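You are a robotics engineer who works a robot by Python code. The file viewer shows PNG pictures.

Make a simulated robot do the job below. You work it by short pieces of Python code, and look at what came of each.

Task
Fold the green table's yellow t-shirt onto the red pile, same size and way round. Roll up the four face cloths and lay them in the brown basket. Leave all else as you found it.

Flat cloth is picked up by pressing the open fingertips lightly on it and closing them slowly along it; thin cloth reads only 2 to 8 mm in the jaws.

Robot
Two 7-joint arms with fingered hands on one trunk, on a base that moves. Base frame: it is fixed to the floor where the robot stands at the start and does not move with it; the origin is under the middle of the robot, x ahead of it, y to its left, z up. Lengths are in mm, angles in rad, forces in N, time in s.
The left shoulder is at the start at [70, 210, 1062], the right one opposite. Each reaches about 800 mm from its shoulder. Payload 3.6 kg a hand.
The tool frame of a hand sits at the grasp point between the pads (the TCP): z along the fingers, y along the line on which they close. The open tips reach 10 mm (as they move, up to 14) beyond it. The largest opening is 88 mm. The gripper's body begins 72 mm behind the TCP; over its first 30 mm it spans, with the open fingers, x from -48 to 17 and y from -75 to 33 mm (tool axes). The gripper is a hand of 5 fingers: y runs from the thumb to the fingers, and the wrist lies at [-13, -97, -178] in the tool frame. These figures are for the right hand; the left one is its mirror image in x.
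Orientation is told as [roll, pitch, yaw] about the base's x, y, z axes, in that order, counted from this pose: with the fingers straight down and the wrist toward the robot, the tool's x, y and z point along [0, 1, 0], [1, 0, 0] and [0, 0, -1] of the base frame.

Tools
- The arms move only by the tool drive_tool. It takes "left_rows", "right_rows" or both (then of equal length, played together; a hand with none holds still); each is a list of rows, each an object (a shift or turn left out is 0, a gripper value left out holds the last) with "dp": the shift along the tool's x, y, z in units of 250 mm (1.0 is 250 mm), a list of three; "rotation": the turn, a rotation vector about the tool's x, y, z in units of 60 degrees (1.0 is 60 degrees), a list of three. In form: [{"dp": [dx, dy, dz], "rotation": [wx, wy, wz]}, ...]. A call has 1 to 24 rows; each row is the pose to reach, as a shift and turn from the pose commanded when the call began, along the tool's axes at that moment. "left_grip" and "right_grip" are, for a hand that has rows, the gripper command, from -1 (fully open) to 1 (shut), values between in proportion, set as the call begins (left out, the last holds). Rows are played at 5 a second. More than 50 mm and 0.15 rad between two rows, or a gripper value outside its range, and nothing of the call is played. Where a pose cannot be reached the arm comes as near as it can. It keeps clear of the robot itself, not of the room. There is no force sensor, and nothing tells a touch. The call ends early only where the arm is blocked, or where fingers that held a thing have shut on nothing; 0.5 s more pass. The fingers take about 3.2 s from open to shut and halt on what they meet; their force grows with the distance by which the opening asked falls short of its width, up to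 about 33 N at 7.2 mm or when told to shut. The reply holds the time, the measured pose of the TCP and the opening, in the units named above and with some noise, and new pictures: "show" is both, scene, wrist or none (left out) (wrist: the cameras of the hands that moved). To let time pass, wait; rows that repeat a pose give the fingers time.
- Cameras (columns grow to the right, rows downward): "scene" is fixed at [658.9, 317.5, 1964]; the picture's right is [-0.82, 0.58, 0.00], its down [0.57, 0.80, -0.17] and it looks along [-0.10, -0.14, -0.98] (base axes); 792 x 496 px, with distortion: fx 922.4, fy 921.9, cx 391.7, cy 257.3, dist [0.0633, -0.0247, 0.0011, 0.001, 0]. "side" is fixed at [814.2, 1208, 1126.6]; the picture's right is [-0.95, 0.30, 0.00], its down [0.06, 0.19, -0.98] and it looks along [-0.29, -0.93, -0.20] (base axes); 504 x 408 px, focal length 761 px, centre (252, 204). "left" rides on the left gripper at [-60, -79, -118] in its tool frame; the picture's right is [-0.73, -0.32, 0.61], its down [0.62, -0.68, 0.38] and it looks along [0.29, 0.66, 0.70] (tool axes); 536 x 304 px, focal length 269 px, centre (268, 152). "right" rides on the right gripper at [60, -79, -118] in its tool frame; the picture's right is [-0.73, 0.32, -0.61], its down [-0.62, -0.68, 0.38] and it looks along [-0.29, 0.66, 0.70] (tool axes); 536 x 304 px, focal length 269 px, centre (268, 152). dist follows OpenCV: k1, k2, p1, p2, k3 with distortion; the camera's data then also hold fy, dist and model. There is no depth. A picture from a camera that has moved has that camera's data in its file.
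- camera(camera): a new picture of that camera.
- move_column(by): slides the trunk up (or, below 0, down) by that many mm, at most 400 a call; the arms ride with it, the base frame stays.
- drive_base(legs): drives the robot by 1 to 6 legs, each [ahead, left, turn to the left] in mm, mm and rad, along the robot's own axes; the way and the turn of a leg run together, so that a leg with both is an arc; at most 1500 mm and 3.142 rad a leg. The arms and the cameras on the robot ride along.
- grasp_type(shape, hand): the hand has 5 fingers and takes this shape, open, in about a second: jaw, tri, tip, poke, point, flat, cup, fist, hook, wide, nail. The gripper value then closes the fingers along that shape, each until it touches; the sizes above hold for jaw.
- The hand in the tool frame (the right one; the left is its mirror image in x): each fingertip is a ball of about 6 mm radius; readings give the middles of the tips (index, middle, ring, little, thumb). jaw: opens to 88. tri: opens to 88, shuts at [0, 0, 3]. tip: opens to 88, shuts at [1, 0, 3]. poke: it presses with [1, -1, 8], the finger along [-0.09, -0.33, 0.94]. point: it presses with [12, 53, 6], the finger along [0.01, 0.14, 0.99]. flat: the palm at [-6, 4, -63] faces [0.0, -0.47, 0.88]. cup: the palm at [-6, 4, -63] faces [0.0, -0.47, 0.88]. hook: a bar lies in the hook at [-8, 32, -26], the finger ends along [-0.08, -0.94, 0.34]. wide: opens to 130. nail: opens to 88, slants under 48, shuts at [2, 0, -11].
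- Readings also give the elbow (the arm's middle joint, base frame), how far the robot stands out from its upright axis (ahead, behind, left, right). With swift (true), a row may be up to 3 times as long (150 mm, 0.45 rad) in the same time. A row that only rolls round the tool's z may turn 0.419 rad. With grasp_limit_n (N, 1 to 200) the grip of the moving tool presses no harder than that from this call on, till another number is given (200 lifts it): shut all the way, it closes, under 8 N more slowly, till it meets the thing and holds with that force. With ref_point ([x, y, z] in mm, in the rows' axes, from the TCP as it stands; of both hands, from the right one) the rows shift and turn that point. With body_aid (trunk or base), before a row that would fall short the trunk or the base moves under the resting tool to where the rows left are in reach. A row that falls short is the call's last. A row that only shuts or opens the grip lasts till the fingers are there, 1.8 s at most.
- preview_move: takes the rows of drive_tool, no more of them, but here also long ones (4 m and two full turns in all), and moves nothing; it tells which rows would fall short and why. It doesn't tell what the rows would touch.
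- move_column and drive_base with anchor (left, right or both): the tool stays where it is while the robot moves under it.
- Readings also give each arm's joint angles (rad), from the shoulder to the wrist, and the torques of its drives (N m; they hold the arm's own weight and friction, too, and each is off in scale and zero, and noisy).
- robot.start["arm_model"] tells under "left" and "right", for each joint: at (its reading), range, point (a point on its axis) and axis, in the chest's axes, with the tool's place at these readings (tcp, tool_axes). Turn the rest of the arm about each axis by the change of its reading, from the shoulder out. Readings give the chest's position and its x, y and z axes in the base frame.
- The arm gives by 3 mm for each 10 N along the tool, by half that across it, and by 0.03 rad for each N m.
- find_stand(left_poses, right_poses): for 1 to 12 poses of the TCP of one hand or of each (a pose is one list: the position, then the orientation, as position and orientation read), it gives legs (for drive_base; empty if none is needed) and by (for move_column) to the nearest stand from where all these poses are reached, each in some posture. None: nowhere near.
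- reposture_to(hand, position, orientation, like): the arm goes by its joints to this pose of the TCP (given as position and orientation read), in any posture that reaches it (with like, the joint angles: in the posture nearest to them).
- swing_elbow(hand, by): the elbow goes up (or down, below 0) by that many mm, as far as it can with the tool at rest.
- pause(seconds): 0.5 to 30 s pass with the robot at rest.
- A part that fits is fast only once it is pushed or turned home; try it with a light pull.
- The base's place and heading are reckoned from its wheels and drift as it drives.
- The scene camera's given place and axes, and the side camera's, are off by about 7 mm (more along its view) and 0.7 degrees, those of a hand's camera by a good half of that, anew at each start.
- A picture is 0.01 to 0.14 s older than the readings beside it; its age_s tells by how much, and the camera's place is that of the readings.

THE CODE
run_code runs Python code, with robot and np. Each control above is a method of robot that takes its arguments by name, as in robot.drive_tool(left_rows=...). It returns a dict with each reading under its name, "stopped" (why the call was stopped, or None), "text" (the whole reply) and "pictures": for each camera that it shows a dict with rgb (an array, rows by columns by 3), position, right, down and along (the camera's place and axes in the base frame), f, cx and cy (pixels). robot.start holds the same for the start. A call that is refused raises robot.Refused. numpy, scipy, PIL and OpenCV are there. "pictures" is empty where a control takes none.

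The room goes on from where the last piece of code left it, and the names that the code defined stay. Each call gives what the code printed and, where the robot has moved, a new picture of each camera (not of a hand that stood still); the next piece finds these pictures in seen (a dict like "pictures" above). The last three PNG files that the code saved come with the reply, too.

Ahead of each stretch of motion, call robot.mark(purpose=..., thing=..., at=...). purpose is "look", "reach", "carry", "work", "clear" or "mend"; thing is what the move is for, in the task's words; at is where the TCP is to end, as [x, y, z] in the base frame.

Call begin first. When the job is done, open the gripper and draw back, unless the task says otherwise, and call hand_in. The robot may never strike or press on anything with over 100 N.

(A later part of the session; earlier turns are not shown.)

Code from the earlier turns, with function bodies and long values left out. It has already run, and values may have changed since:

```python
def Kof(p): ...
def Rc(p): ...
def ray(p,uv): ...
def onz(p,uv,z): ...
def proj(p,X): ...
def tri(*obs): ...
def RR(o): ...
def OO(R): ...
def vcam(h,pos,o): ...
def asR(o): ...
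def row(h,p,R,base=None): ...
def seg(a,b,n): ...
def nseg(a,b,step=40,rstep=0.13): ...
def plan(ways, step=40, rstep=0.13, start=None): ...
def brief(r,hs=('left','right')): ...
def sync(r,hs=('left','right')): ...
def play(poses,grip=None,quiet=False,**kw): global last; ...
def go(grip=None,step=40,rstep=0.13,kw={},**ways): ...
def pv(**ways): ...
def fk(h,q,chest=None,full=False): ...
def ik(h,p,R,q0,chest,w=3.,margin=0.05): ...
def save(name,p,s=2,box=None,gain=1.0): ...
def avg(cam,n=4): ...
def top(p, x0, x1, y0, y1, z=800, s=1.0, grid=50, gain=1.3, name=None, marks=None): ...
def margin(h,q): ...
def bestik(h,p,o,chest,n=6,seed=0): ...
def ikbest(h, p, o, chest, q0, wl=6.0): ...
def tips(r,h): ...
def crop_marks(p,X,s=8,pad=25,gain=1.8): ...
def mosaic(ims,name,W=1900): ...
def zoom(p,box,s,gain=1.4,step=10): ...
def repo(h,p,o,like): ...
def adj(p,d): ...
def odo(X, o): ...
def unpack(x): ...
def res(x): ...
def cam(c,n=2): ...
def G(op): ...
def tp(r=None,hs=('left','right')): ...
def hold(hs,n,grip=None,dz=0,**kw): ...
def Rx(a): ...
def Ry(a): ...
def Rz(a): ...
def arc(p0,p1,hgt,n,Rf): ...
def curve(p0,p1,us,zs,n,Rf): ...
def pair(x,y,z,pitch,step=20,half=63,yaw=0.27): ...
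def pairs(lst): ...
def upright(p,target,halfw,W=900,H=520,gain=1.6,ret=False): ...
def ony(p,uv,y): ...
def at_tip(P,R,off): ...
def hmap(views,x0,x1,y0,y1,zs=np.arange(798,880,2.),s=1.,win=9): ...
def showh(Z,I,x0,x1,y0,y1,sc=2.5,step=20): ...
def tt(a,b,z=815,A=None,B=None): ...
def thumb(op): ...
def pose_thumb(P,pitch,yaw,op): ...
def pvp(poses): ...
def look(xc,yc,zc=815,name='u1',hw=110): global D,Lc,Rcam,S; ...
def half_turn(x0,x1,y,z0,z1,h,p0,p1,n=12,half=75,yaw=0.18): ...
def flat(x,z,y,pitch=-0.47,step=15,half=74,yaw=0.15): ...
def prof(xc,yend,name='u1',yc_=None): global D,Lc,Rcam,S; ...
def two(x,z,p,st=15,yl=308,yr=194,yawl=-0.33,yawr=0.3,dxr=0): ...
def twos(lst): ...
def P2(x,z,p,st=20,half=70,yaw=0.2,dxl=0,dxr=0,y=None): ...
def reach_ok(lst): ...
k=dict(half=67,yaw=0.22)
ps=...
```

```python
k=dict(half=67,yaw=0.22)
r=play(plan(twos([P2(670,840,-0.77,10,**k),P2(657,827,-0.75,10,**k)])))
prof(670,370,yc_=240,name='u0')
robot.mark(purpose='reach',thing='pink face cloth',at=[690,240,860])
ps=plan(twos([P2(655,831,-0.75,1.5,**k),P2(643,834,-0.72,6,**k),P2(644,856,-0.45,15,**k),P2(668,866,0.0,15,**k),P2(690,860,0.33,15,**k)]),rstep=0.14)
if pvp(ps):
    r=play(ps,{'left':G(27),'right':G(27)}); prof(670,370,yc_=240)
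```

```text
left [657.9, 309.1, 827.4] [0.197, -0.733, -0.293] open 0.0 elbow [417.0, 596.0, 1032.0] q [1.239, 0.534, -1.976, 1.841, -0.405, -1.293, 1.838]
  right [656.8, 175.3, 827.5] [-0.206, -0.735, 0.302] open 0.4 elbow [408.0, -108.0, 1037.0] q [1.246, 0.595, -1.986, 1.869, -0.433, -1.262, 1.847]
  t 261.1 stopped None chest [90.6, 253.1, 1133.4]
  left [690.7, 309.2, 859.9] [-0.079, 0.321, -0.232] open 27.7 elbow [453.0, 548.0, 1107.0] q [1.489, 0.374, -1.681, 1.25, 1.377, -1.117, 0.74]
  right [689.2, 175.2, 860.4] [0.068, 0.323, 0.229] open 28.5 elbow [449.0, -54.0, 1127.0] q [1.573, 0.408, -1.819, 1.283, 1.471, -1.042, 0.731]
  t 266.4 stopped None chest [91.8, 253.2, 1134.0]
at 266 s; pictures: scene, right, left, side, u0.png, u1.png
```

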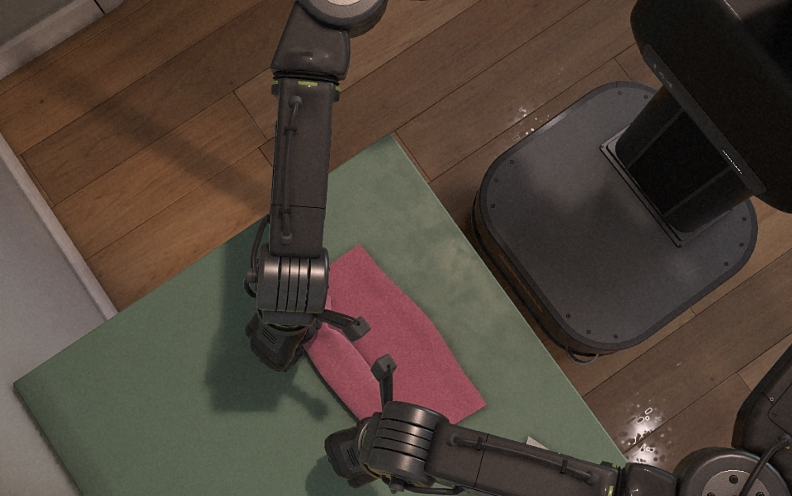

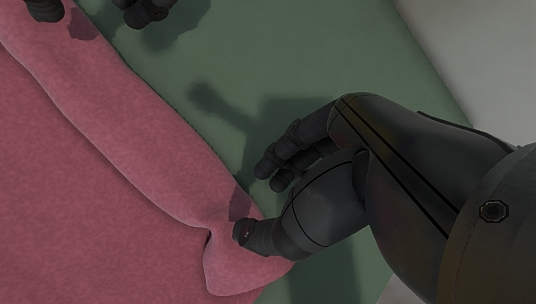

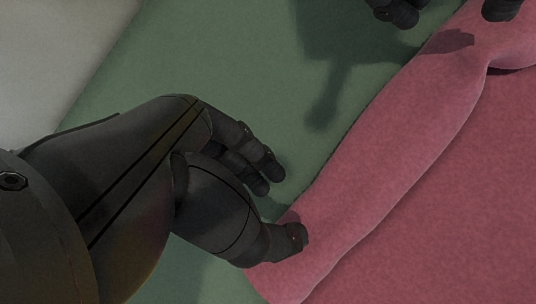

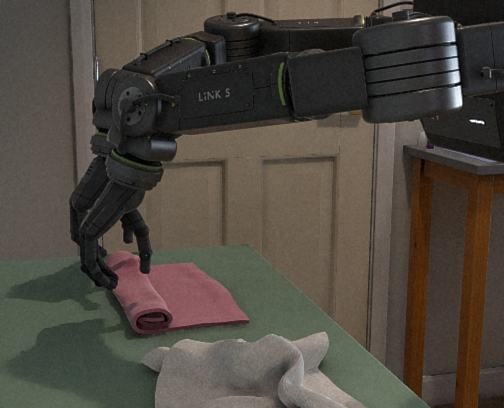

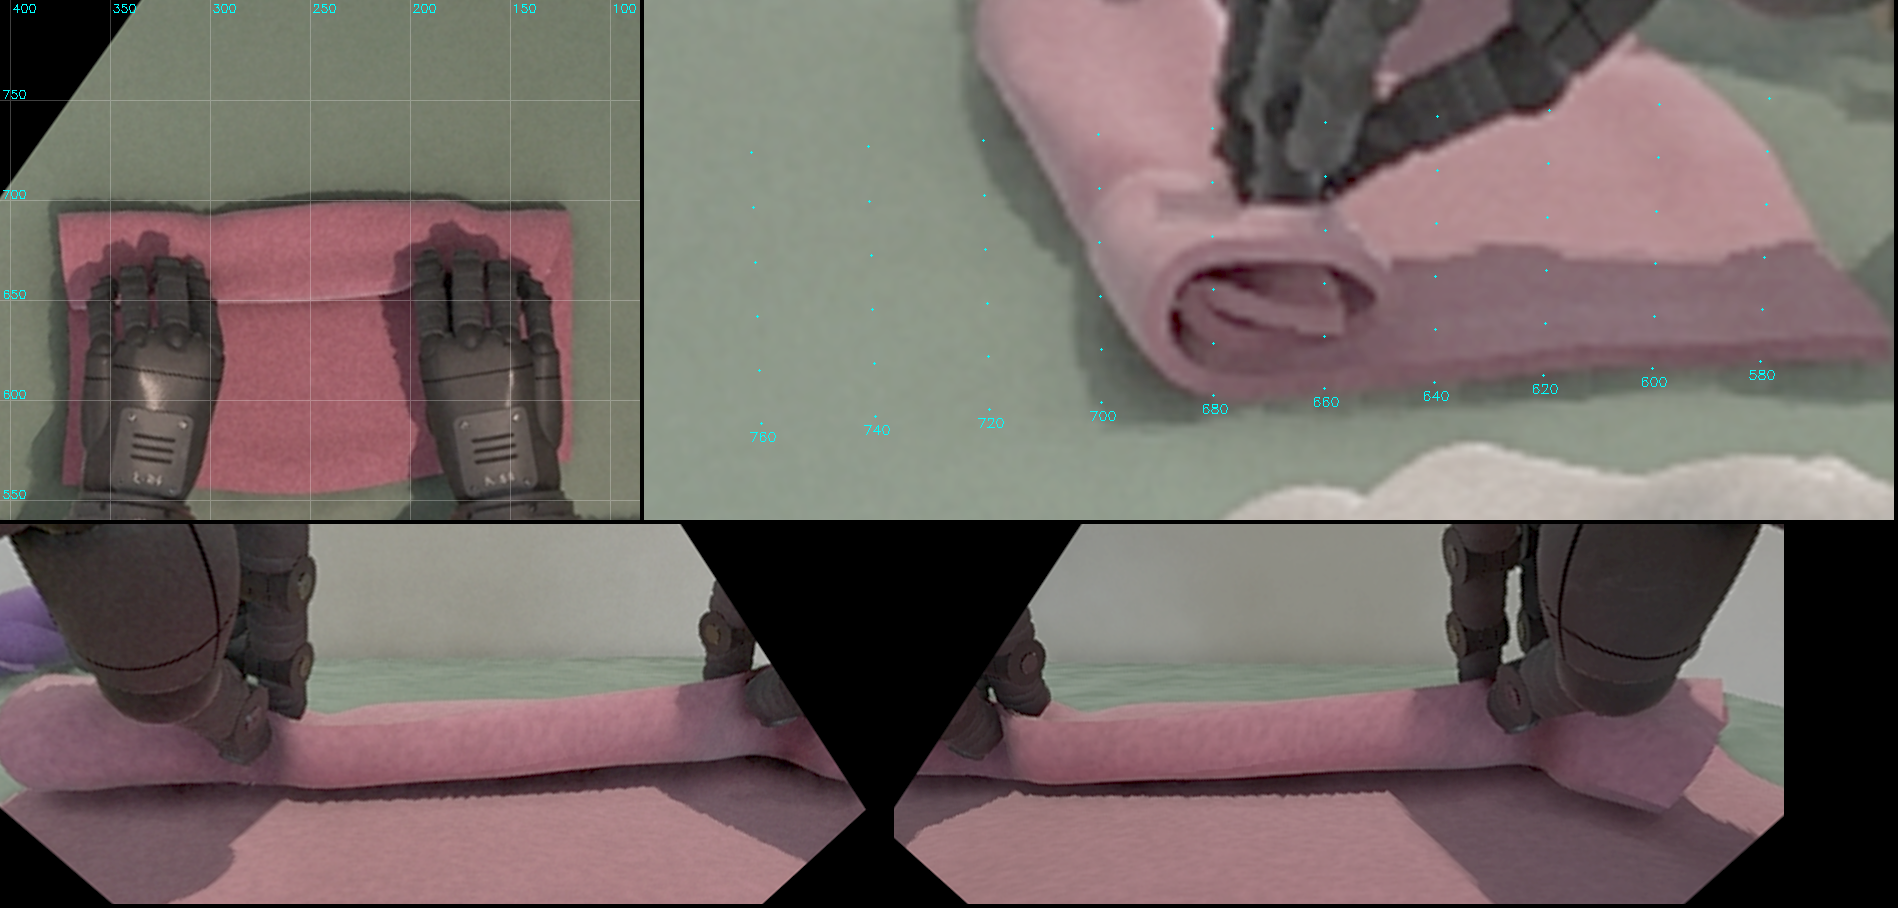

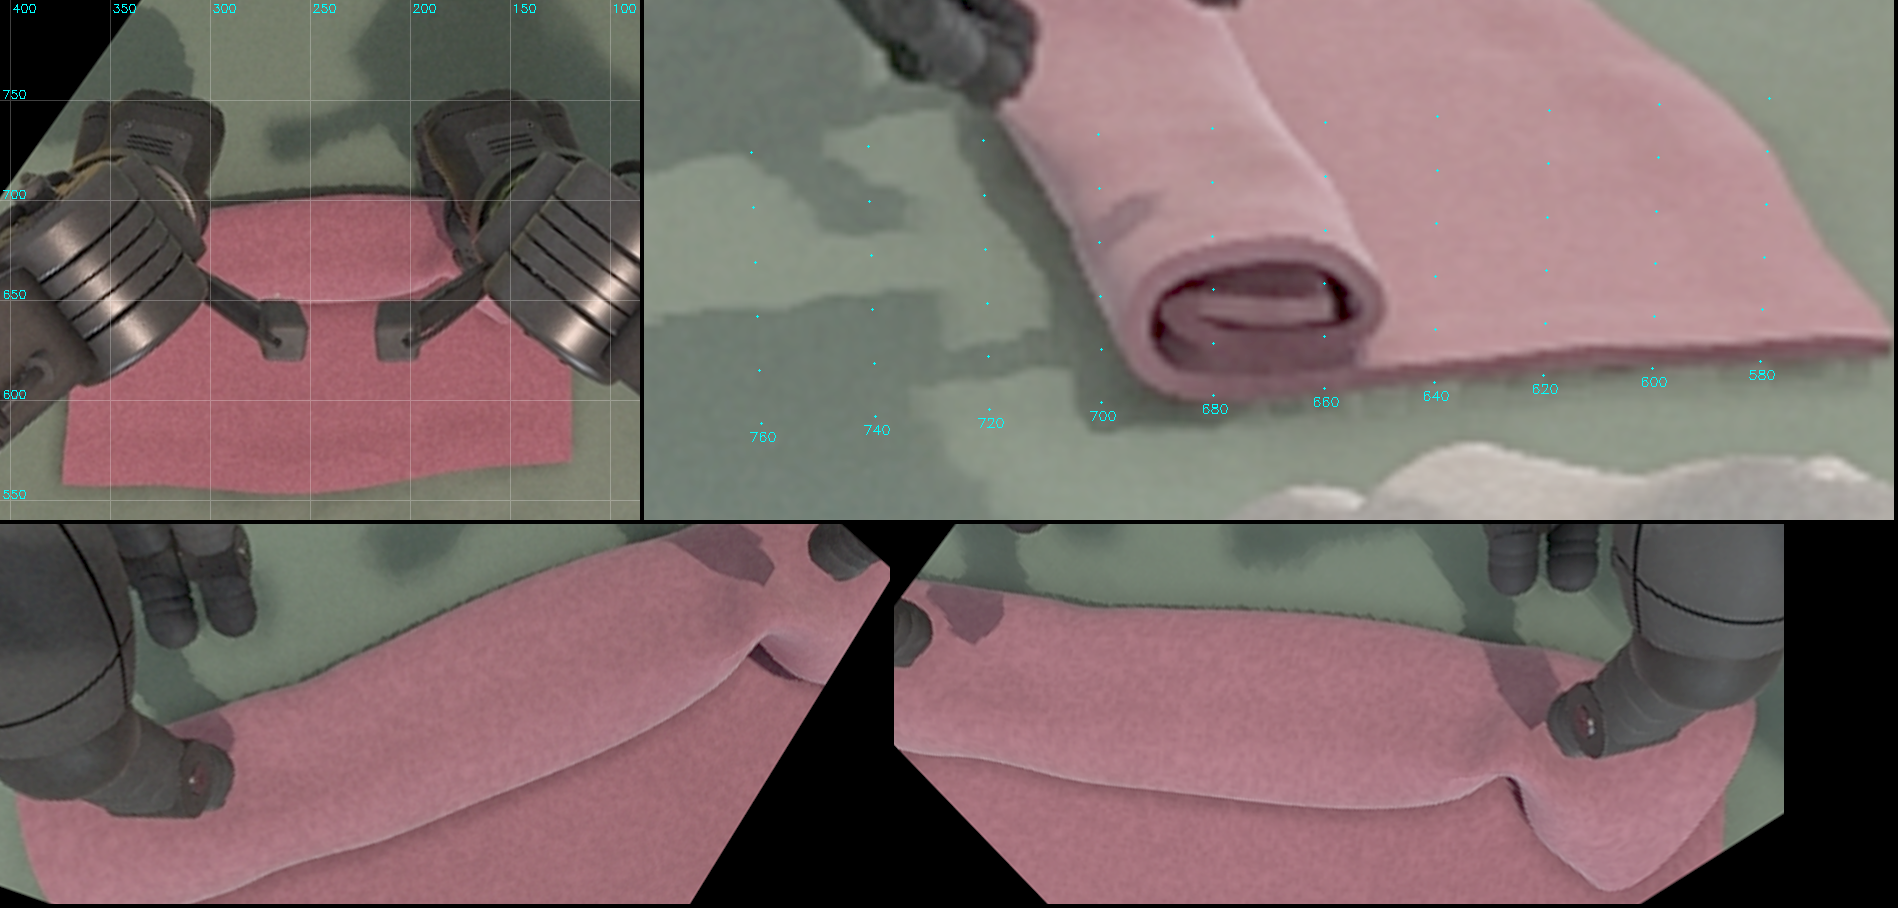

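```python
Rcam=cam('right',4);Lc=cam('left',4);S=cam('scene',4);D=cam('side',6)
mosaic([top(Rcam,590,730,90,260,815,5,gain=1.8),top(Lc,590,730,90,260,815,5,gain=1.8),top(S,590,730,90,260,815,4,gain=1.6),upright(D,(660,140,820),70,1100,560,gain=2)],'u1')
```

```text
at 266 s; pictures: u1.png
```

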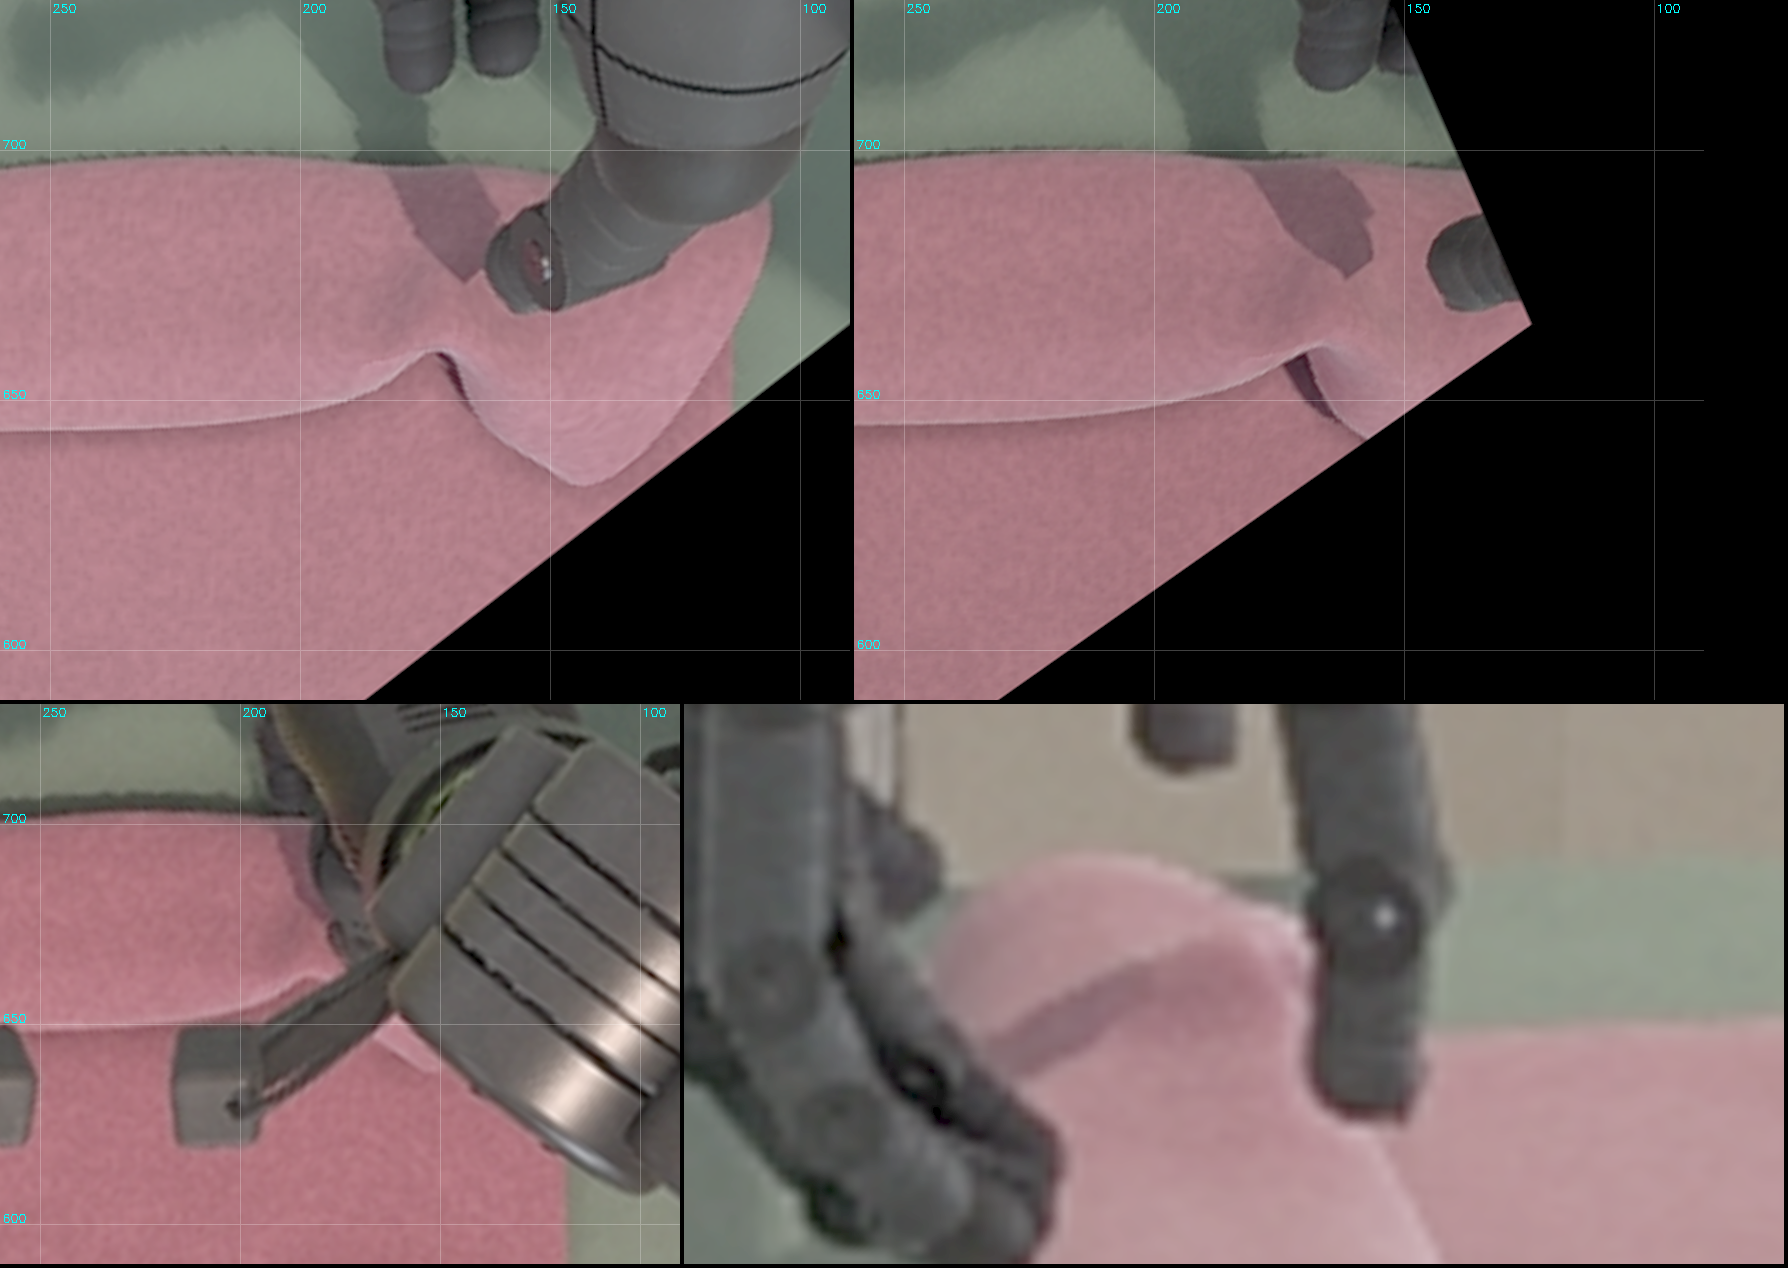

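```python
robot.mark(purpose='reach',thing='pink face cloth',at=[688,240,818])
k=dict(half=69,yaw=0.21,dxl=-1.5,dxr=1.5)
r=play(plan(twos([P2(691,836,0.38,13,**k),P2(688,818.3,0.38,7,**k)])),quiet=True)
r=hold(['left','right'],4,{'left':1,'right':1})
tp(); prof(670,370,yc_=240)
```

```text
left [687.1, 310.6, 818.6] [-0.089, 0.367, -0.225] open 0.0 elbow [453.0, 537.0, 1087.0] q [1.426, 0.337, -1.712, 1.164, 1.398, -1.072, 0.705]
  right [689.3, 173.1, 819.5] [0.08, 0.37, 0.227] open 0.0 elbow [452.0, -40.0, 1106.0] q [1.503, 0.361, -1.848, 1.173, 1.511, -1.002, 0.672]
  t 270.1 stopped None chest [91.5, 253.3, 1134.2]
   left tool tips [[-5.9, 4.9, 3.9], [10.3, 2.5, 4.7], [24.2, -0.8, 0.4], [36.4, -0.3, -9.8], [0.7, -8.1, 2.0]] 
      z bottoms [807.7 806.5 810.5 818.8 813.6] tq [15.48, 1.13, 4.15, -0.17, -0.11, 0.02, -0.08]
   right tool tips [[5.8, 3.5, 4.6], [-9.1, 2.6, 5.5], [-24.1, -0.1, 1.1], [-36.5, 1.1, -10.0], [-0.5, -12.8, 2.6]] 
      z bottoms [808.4 806.8 810.7 819.7 815.7] tq [14.24, 0.98, 4.87, -0.59, -0.15, 0.02, -0.05]
at 270 s; pictures: scene, right, left, side, u1.png
```

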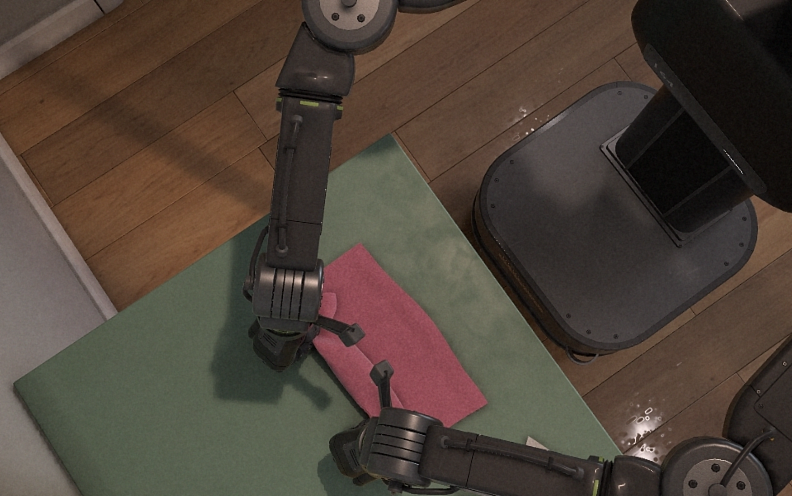

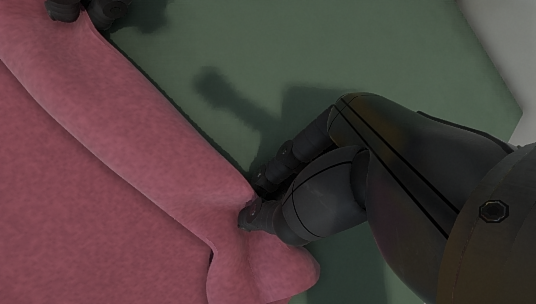

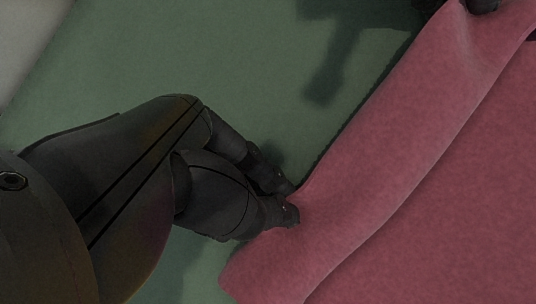

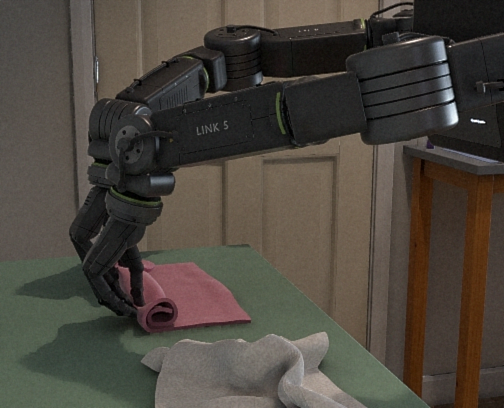

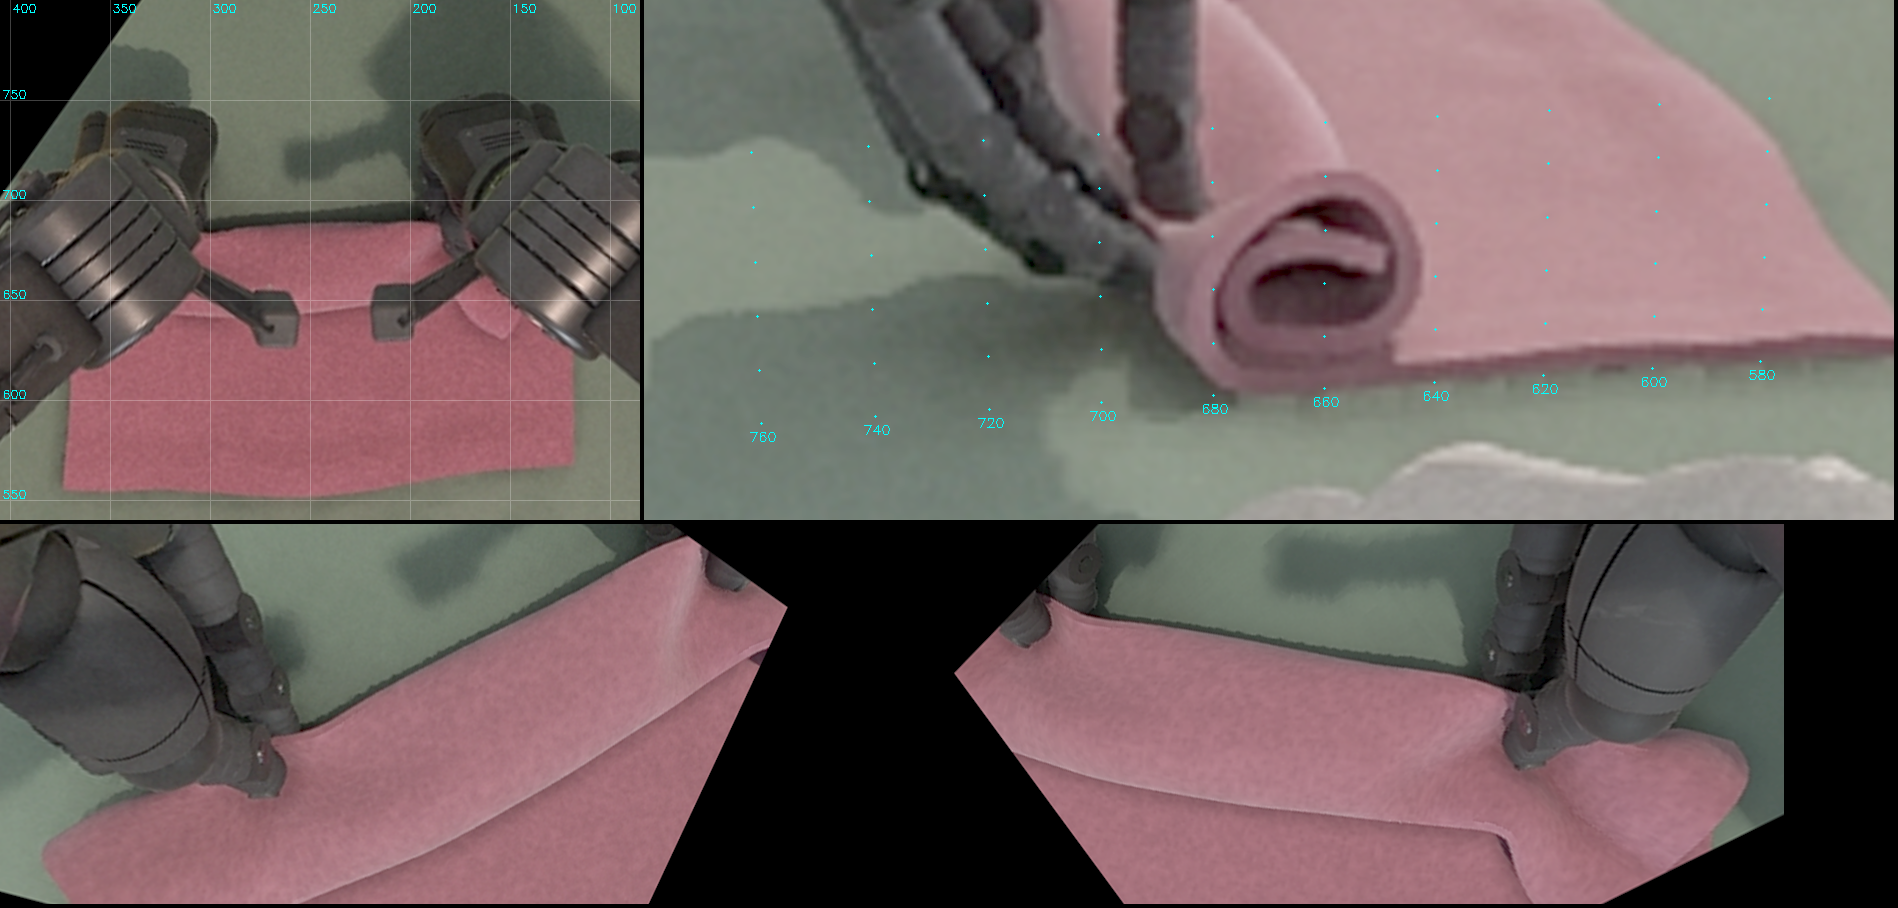

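```python
robot.mark(purpose='work',thing='pink face cloth',at=[606,240,832])
k=dict(half=69,yaw=0.21)
ps=plan(twos([P2(684,828,0.1,10,**k),P2(670,839,-0.32,12,**k),P2(648,845,-0.72,12,**k),P2(625,842,-0.77,12,**k),P2(606,832,-0.77,11,**k)]),rstep=0.14)
if pvp(ps):
    r=play(ps); tp(); prof(630,370,yc_=240)
```

```text
left [606.0, 310.9, 832.2] [0.196, -0.745, -0.288] open 0.0 elbow [386.0, 618.0, 996.0] q [1.054, 0.62, -1.833, 2.016, -0.529, -1.384, 1.686]
  right [605.2, 173.3, 832.4] [-0.203, -0.75, 0.295] open 0.0 elbow [385.0, -126.0, 1014.0] q [1.126, 0.668, -1.922, 2.042, -0.534, -1.377, 1.752]
  t 273.2 stopped None chest [90.4, 253.1, 1133.6]
   left tool tips [[-5.5, 6.9, 4.7], [9.5, 1.8, 4.9], [23.9, -1.9, 1.9], [36.4, -0.3, -9.8], [-1.0, -5.4, 2.7]] 
      z bottoms [826.7 825.2 827.  838.3 820.4] tq [10.5, 2.38, 3.86, 1.77, -0.4, -0.31, -0.1]
   right tool tips [[5.8, 7.4, 4.5], [-9.6, 5.8, 6.6], [-24.1, -0.1, 1.1], [-36.5, 1.1, -10.0], [-0.5, -8.2, 3.0]] 
      z bottoms [827.4 827.  829.1 839.7 818.7] tq [9.76, 1.84, 4.56, 2.16, -0.54, -0.47, 0.01]
at 273 s; pictures: scene, right, left, side, u1.png
```

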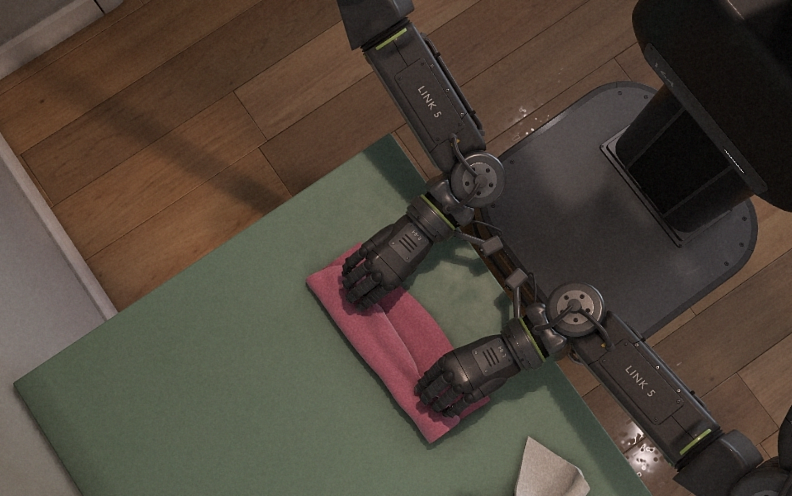

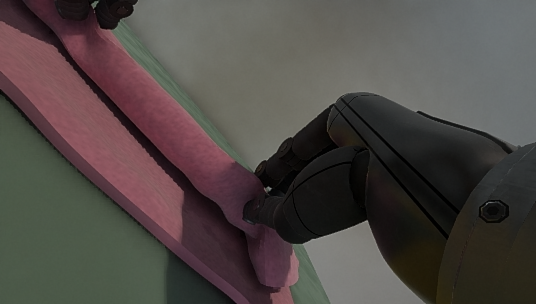

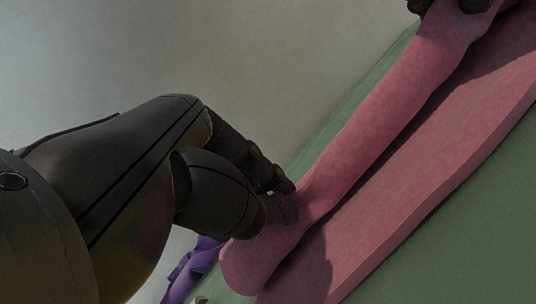

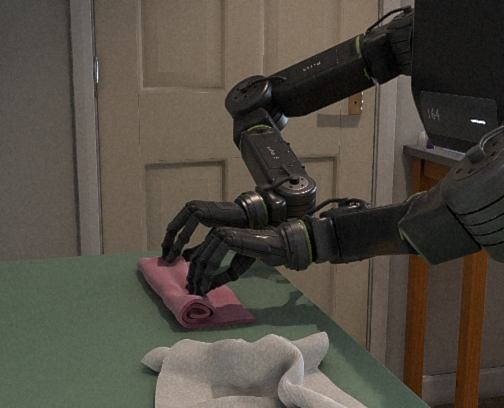

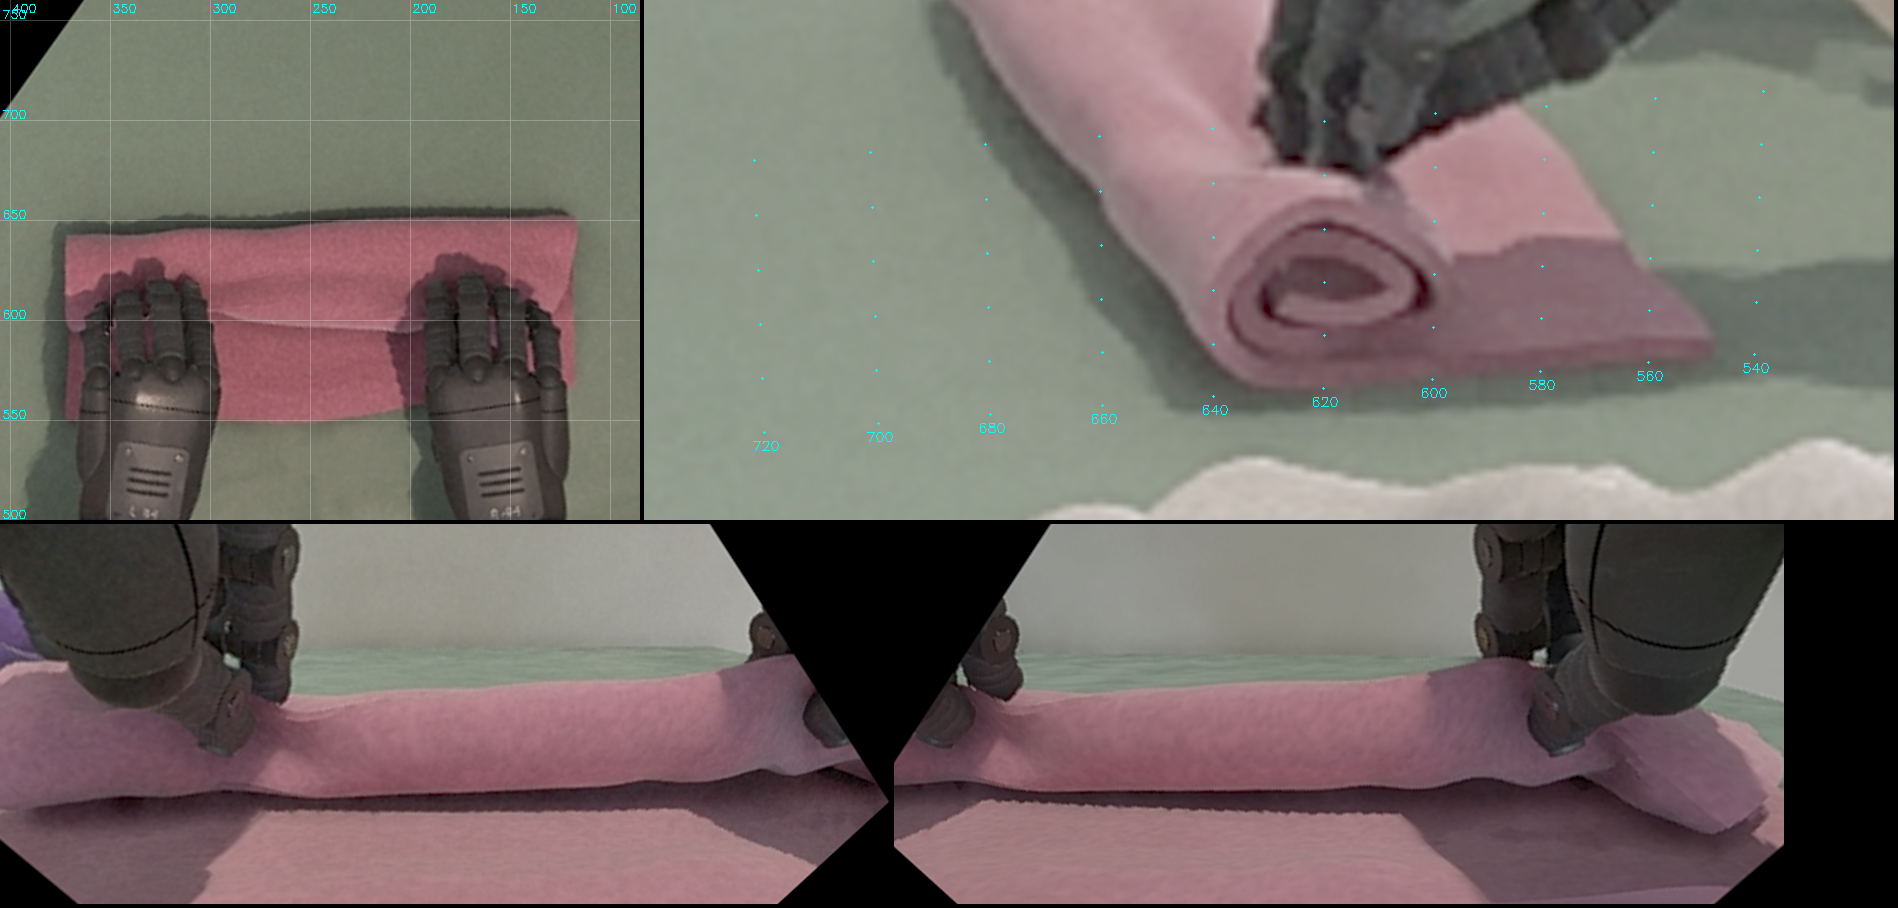

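```python
robot.mark(purpose='reach',thing='pink face cloth',at=[640,232,866])
k=dict(half=69,yaw=0.21)
ps=plan(twos([P2(604,836,-0.77,1.5,**k),P2(592,839,-0.74,6,**k),P2(594,862,-0.45,15,**k),P2(618,872,0.0,15,half=72,yaw=0.18,y=235),P2(641,866,0.38,15,half=74,yaw=0.17,y=230)]),rstep=0.14)
if pvp(ps):
    r=play(ps,{'left':G(30),'right':G(30)}); prof(620,370,yc_=240)
    mosaic([top(Lc,530,690,90,390,818,3,gain=1.8),top(Rcam,530,690,90,390,818,3,gain=1.8)],'u2')
```

```text
left [641.5, 305.7, 866.1] [-0.07, 0.373, -0.185] open 30.4 elbow [446.0, 570.0, 1104.0] q [1.477, 0.449, -1.641, 1.478, 1.316, -1.234, 0.929]
  right [640.4, 158.0, 866.6] [0.063, 0.373, 0.185] open 31.6 elbow [431.0, -94.0, 1102.0] q [1.463, 0.553, -1.616, 1.531, 1.311, -1.239, 0.866]
  t 277.1 stopped None chest [91.3, 253.0, 1132.8]
at 277 s; pictures: scene, right, left, side, u1.png, u2.png
```

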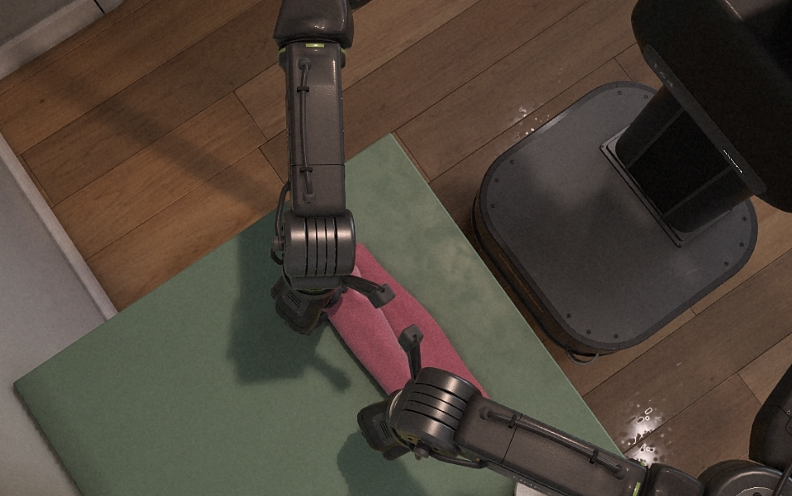

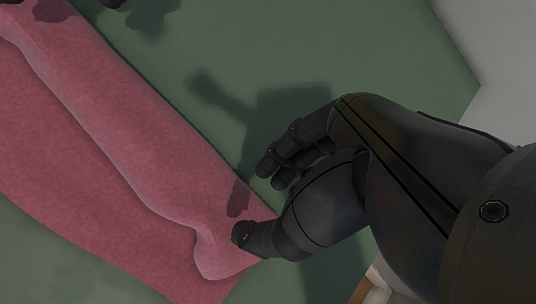

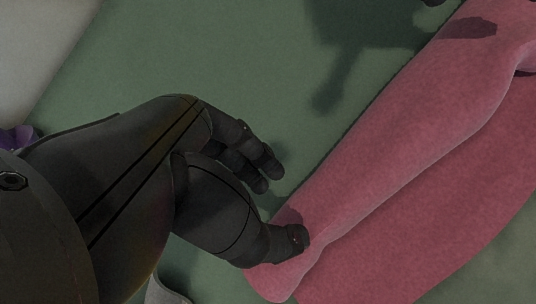

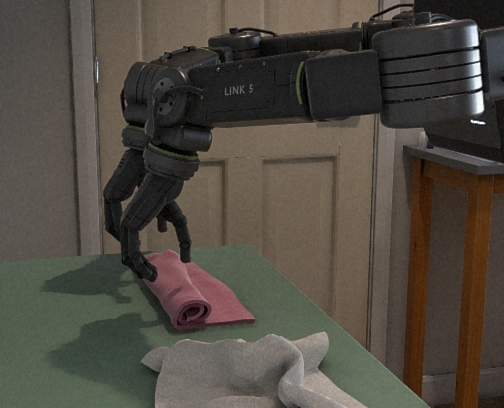

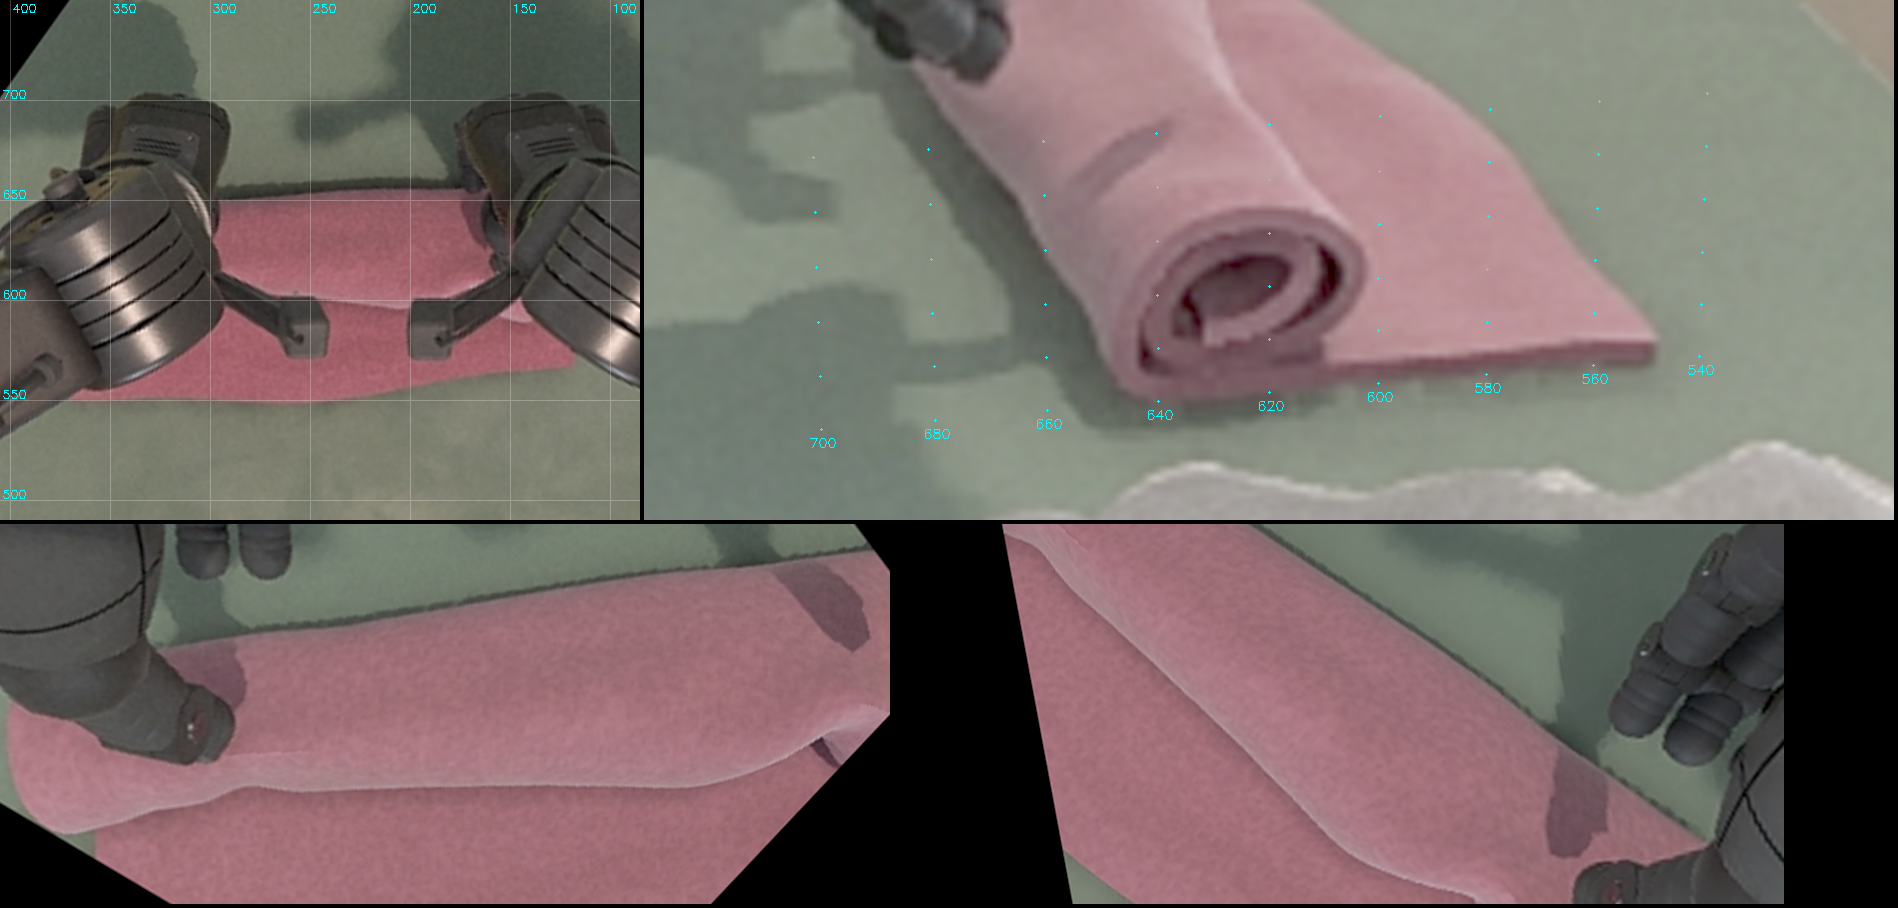

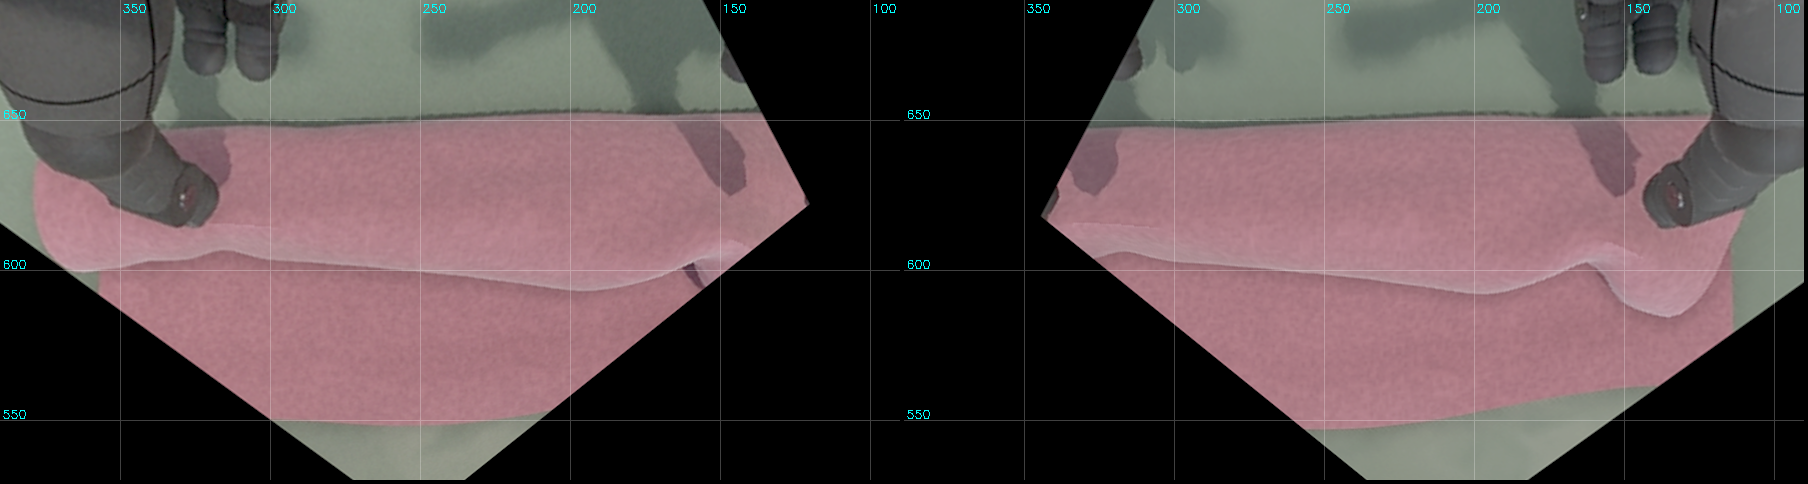

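```python
robot.mark(purpose='reach',thing='pink face cloth',at=[640,230,818])
k=dict(half=74,yaw=0.17,y=230)
r=play(plan(twos([P2(642,838,0.38,14,dxl=-2,dxr=2,**k),P2(640,818.8,0.38,7,dxl=-2,dxr=2,**k)])),quiet=True)
r=hold(['left','right'],4,{'left':1,'right':1})
tp(); prof(620,370,yc_=240)
```

```text
left [638.2, 305.5, 819.9] [-0.071, 0.373, -0.187] open 0.0 elbow [443.0, 566.0, 1079.0] q [1.393, 0.435, -1.665, 1.445, 1.246, -1.162, 0.935]
  right [641.4, 158.5, 819.9] [0.063, 0.373, 0.183] open 0.0 elbow [430.0, -88.0, 1077.0] q [1.377, 0.529, -1.637, 1.475, 1.248, -1.164, 0.859]
  t 281.9 stopped None chest [90.6, 253.2, 1132.8]
   left tool tips [[-5.1, 2.8, 4.1], [9.9, 1.9, 5.0], [23.2, 0.4, 1.3], [34.7, -0.2, -10.7], [-1.9, -12.7, 3.2]] 
      z bottoms [809.4 807.9 811.  821.6 815.7] tq [13.84, 1.26, 4.1, -0.26, -0.22, -0.04, -0.08]
   right tool tips [[4.9, 3.3, 4.0], [-9.1, 3.5, 5.3], [-23.1, -0.4, 1.3], [-36.0, -0.2, -9.7], [0.2, -12.2, 3.7]] 
      z bottoms [809.3 807.2 811.5 820.9 814.9] tq [12.96, 1.06, 4.62, 0.42, -0.31, -0.06, -0.08]
at 282 s; pictures: scene, right, left, side, u1.png
```

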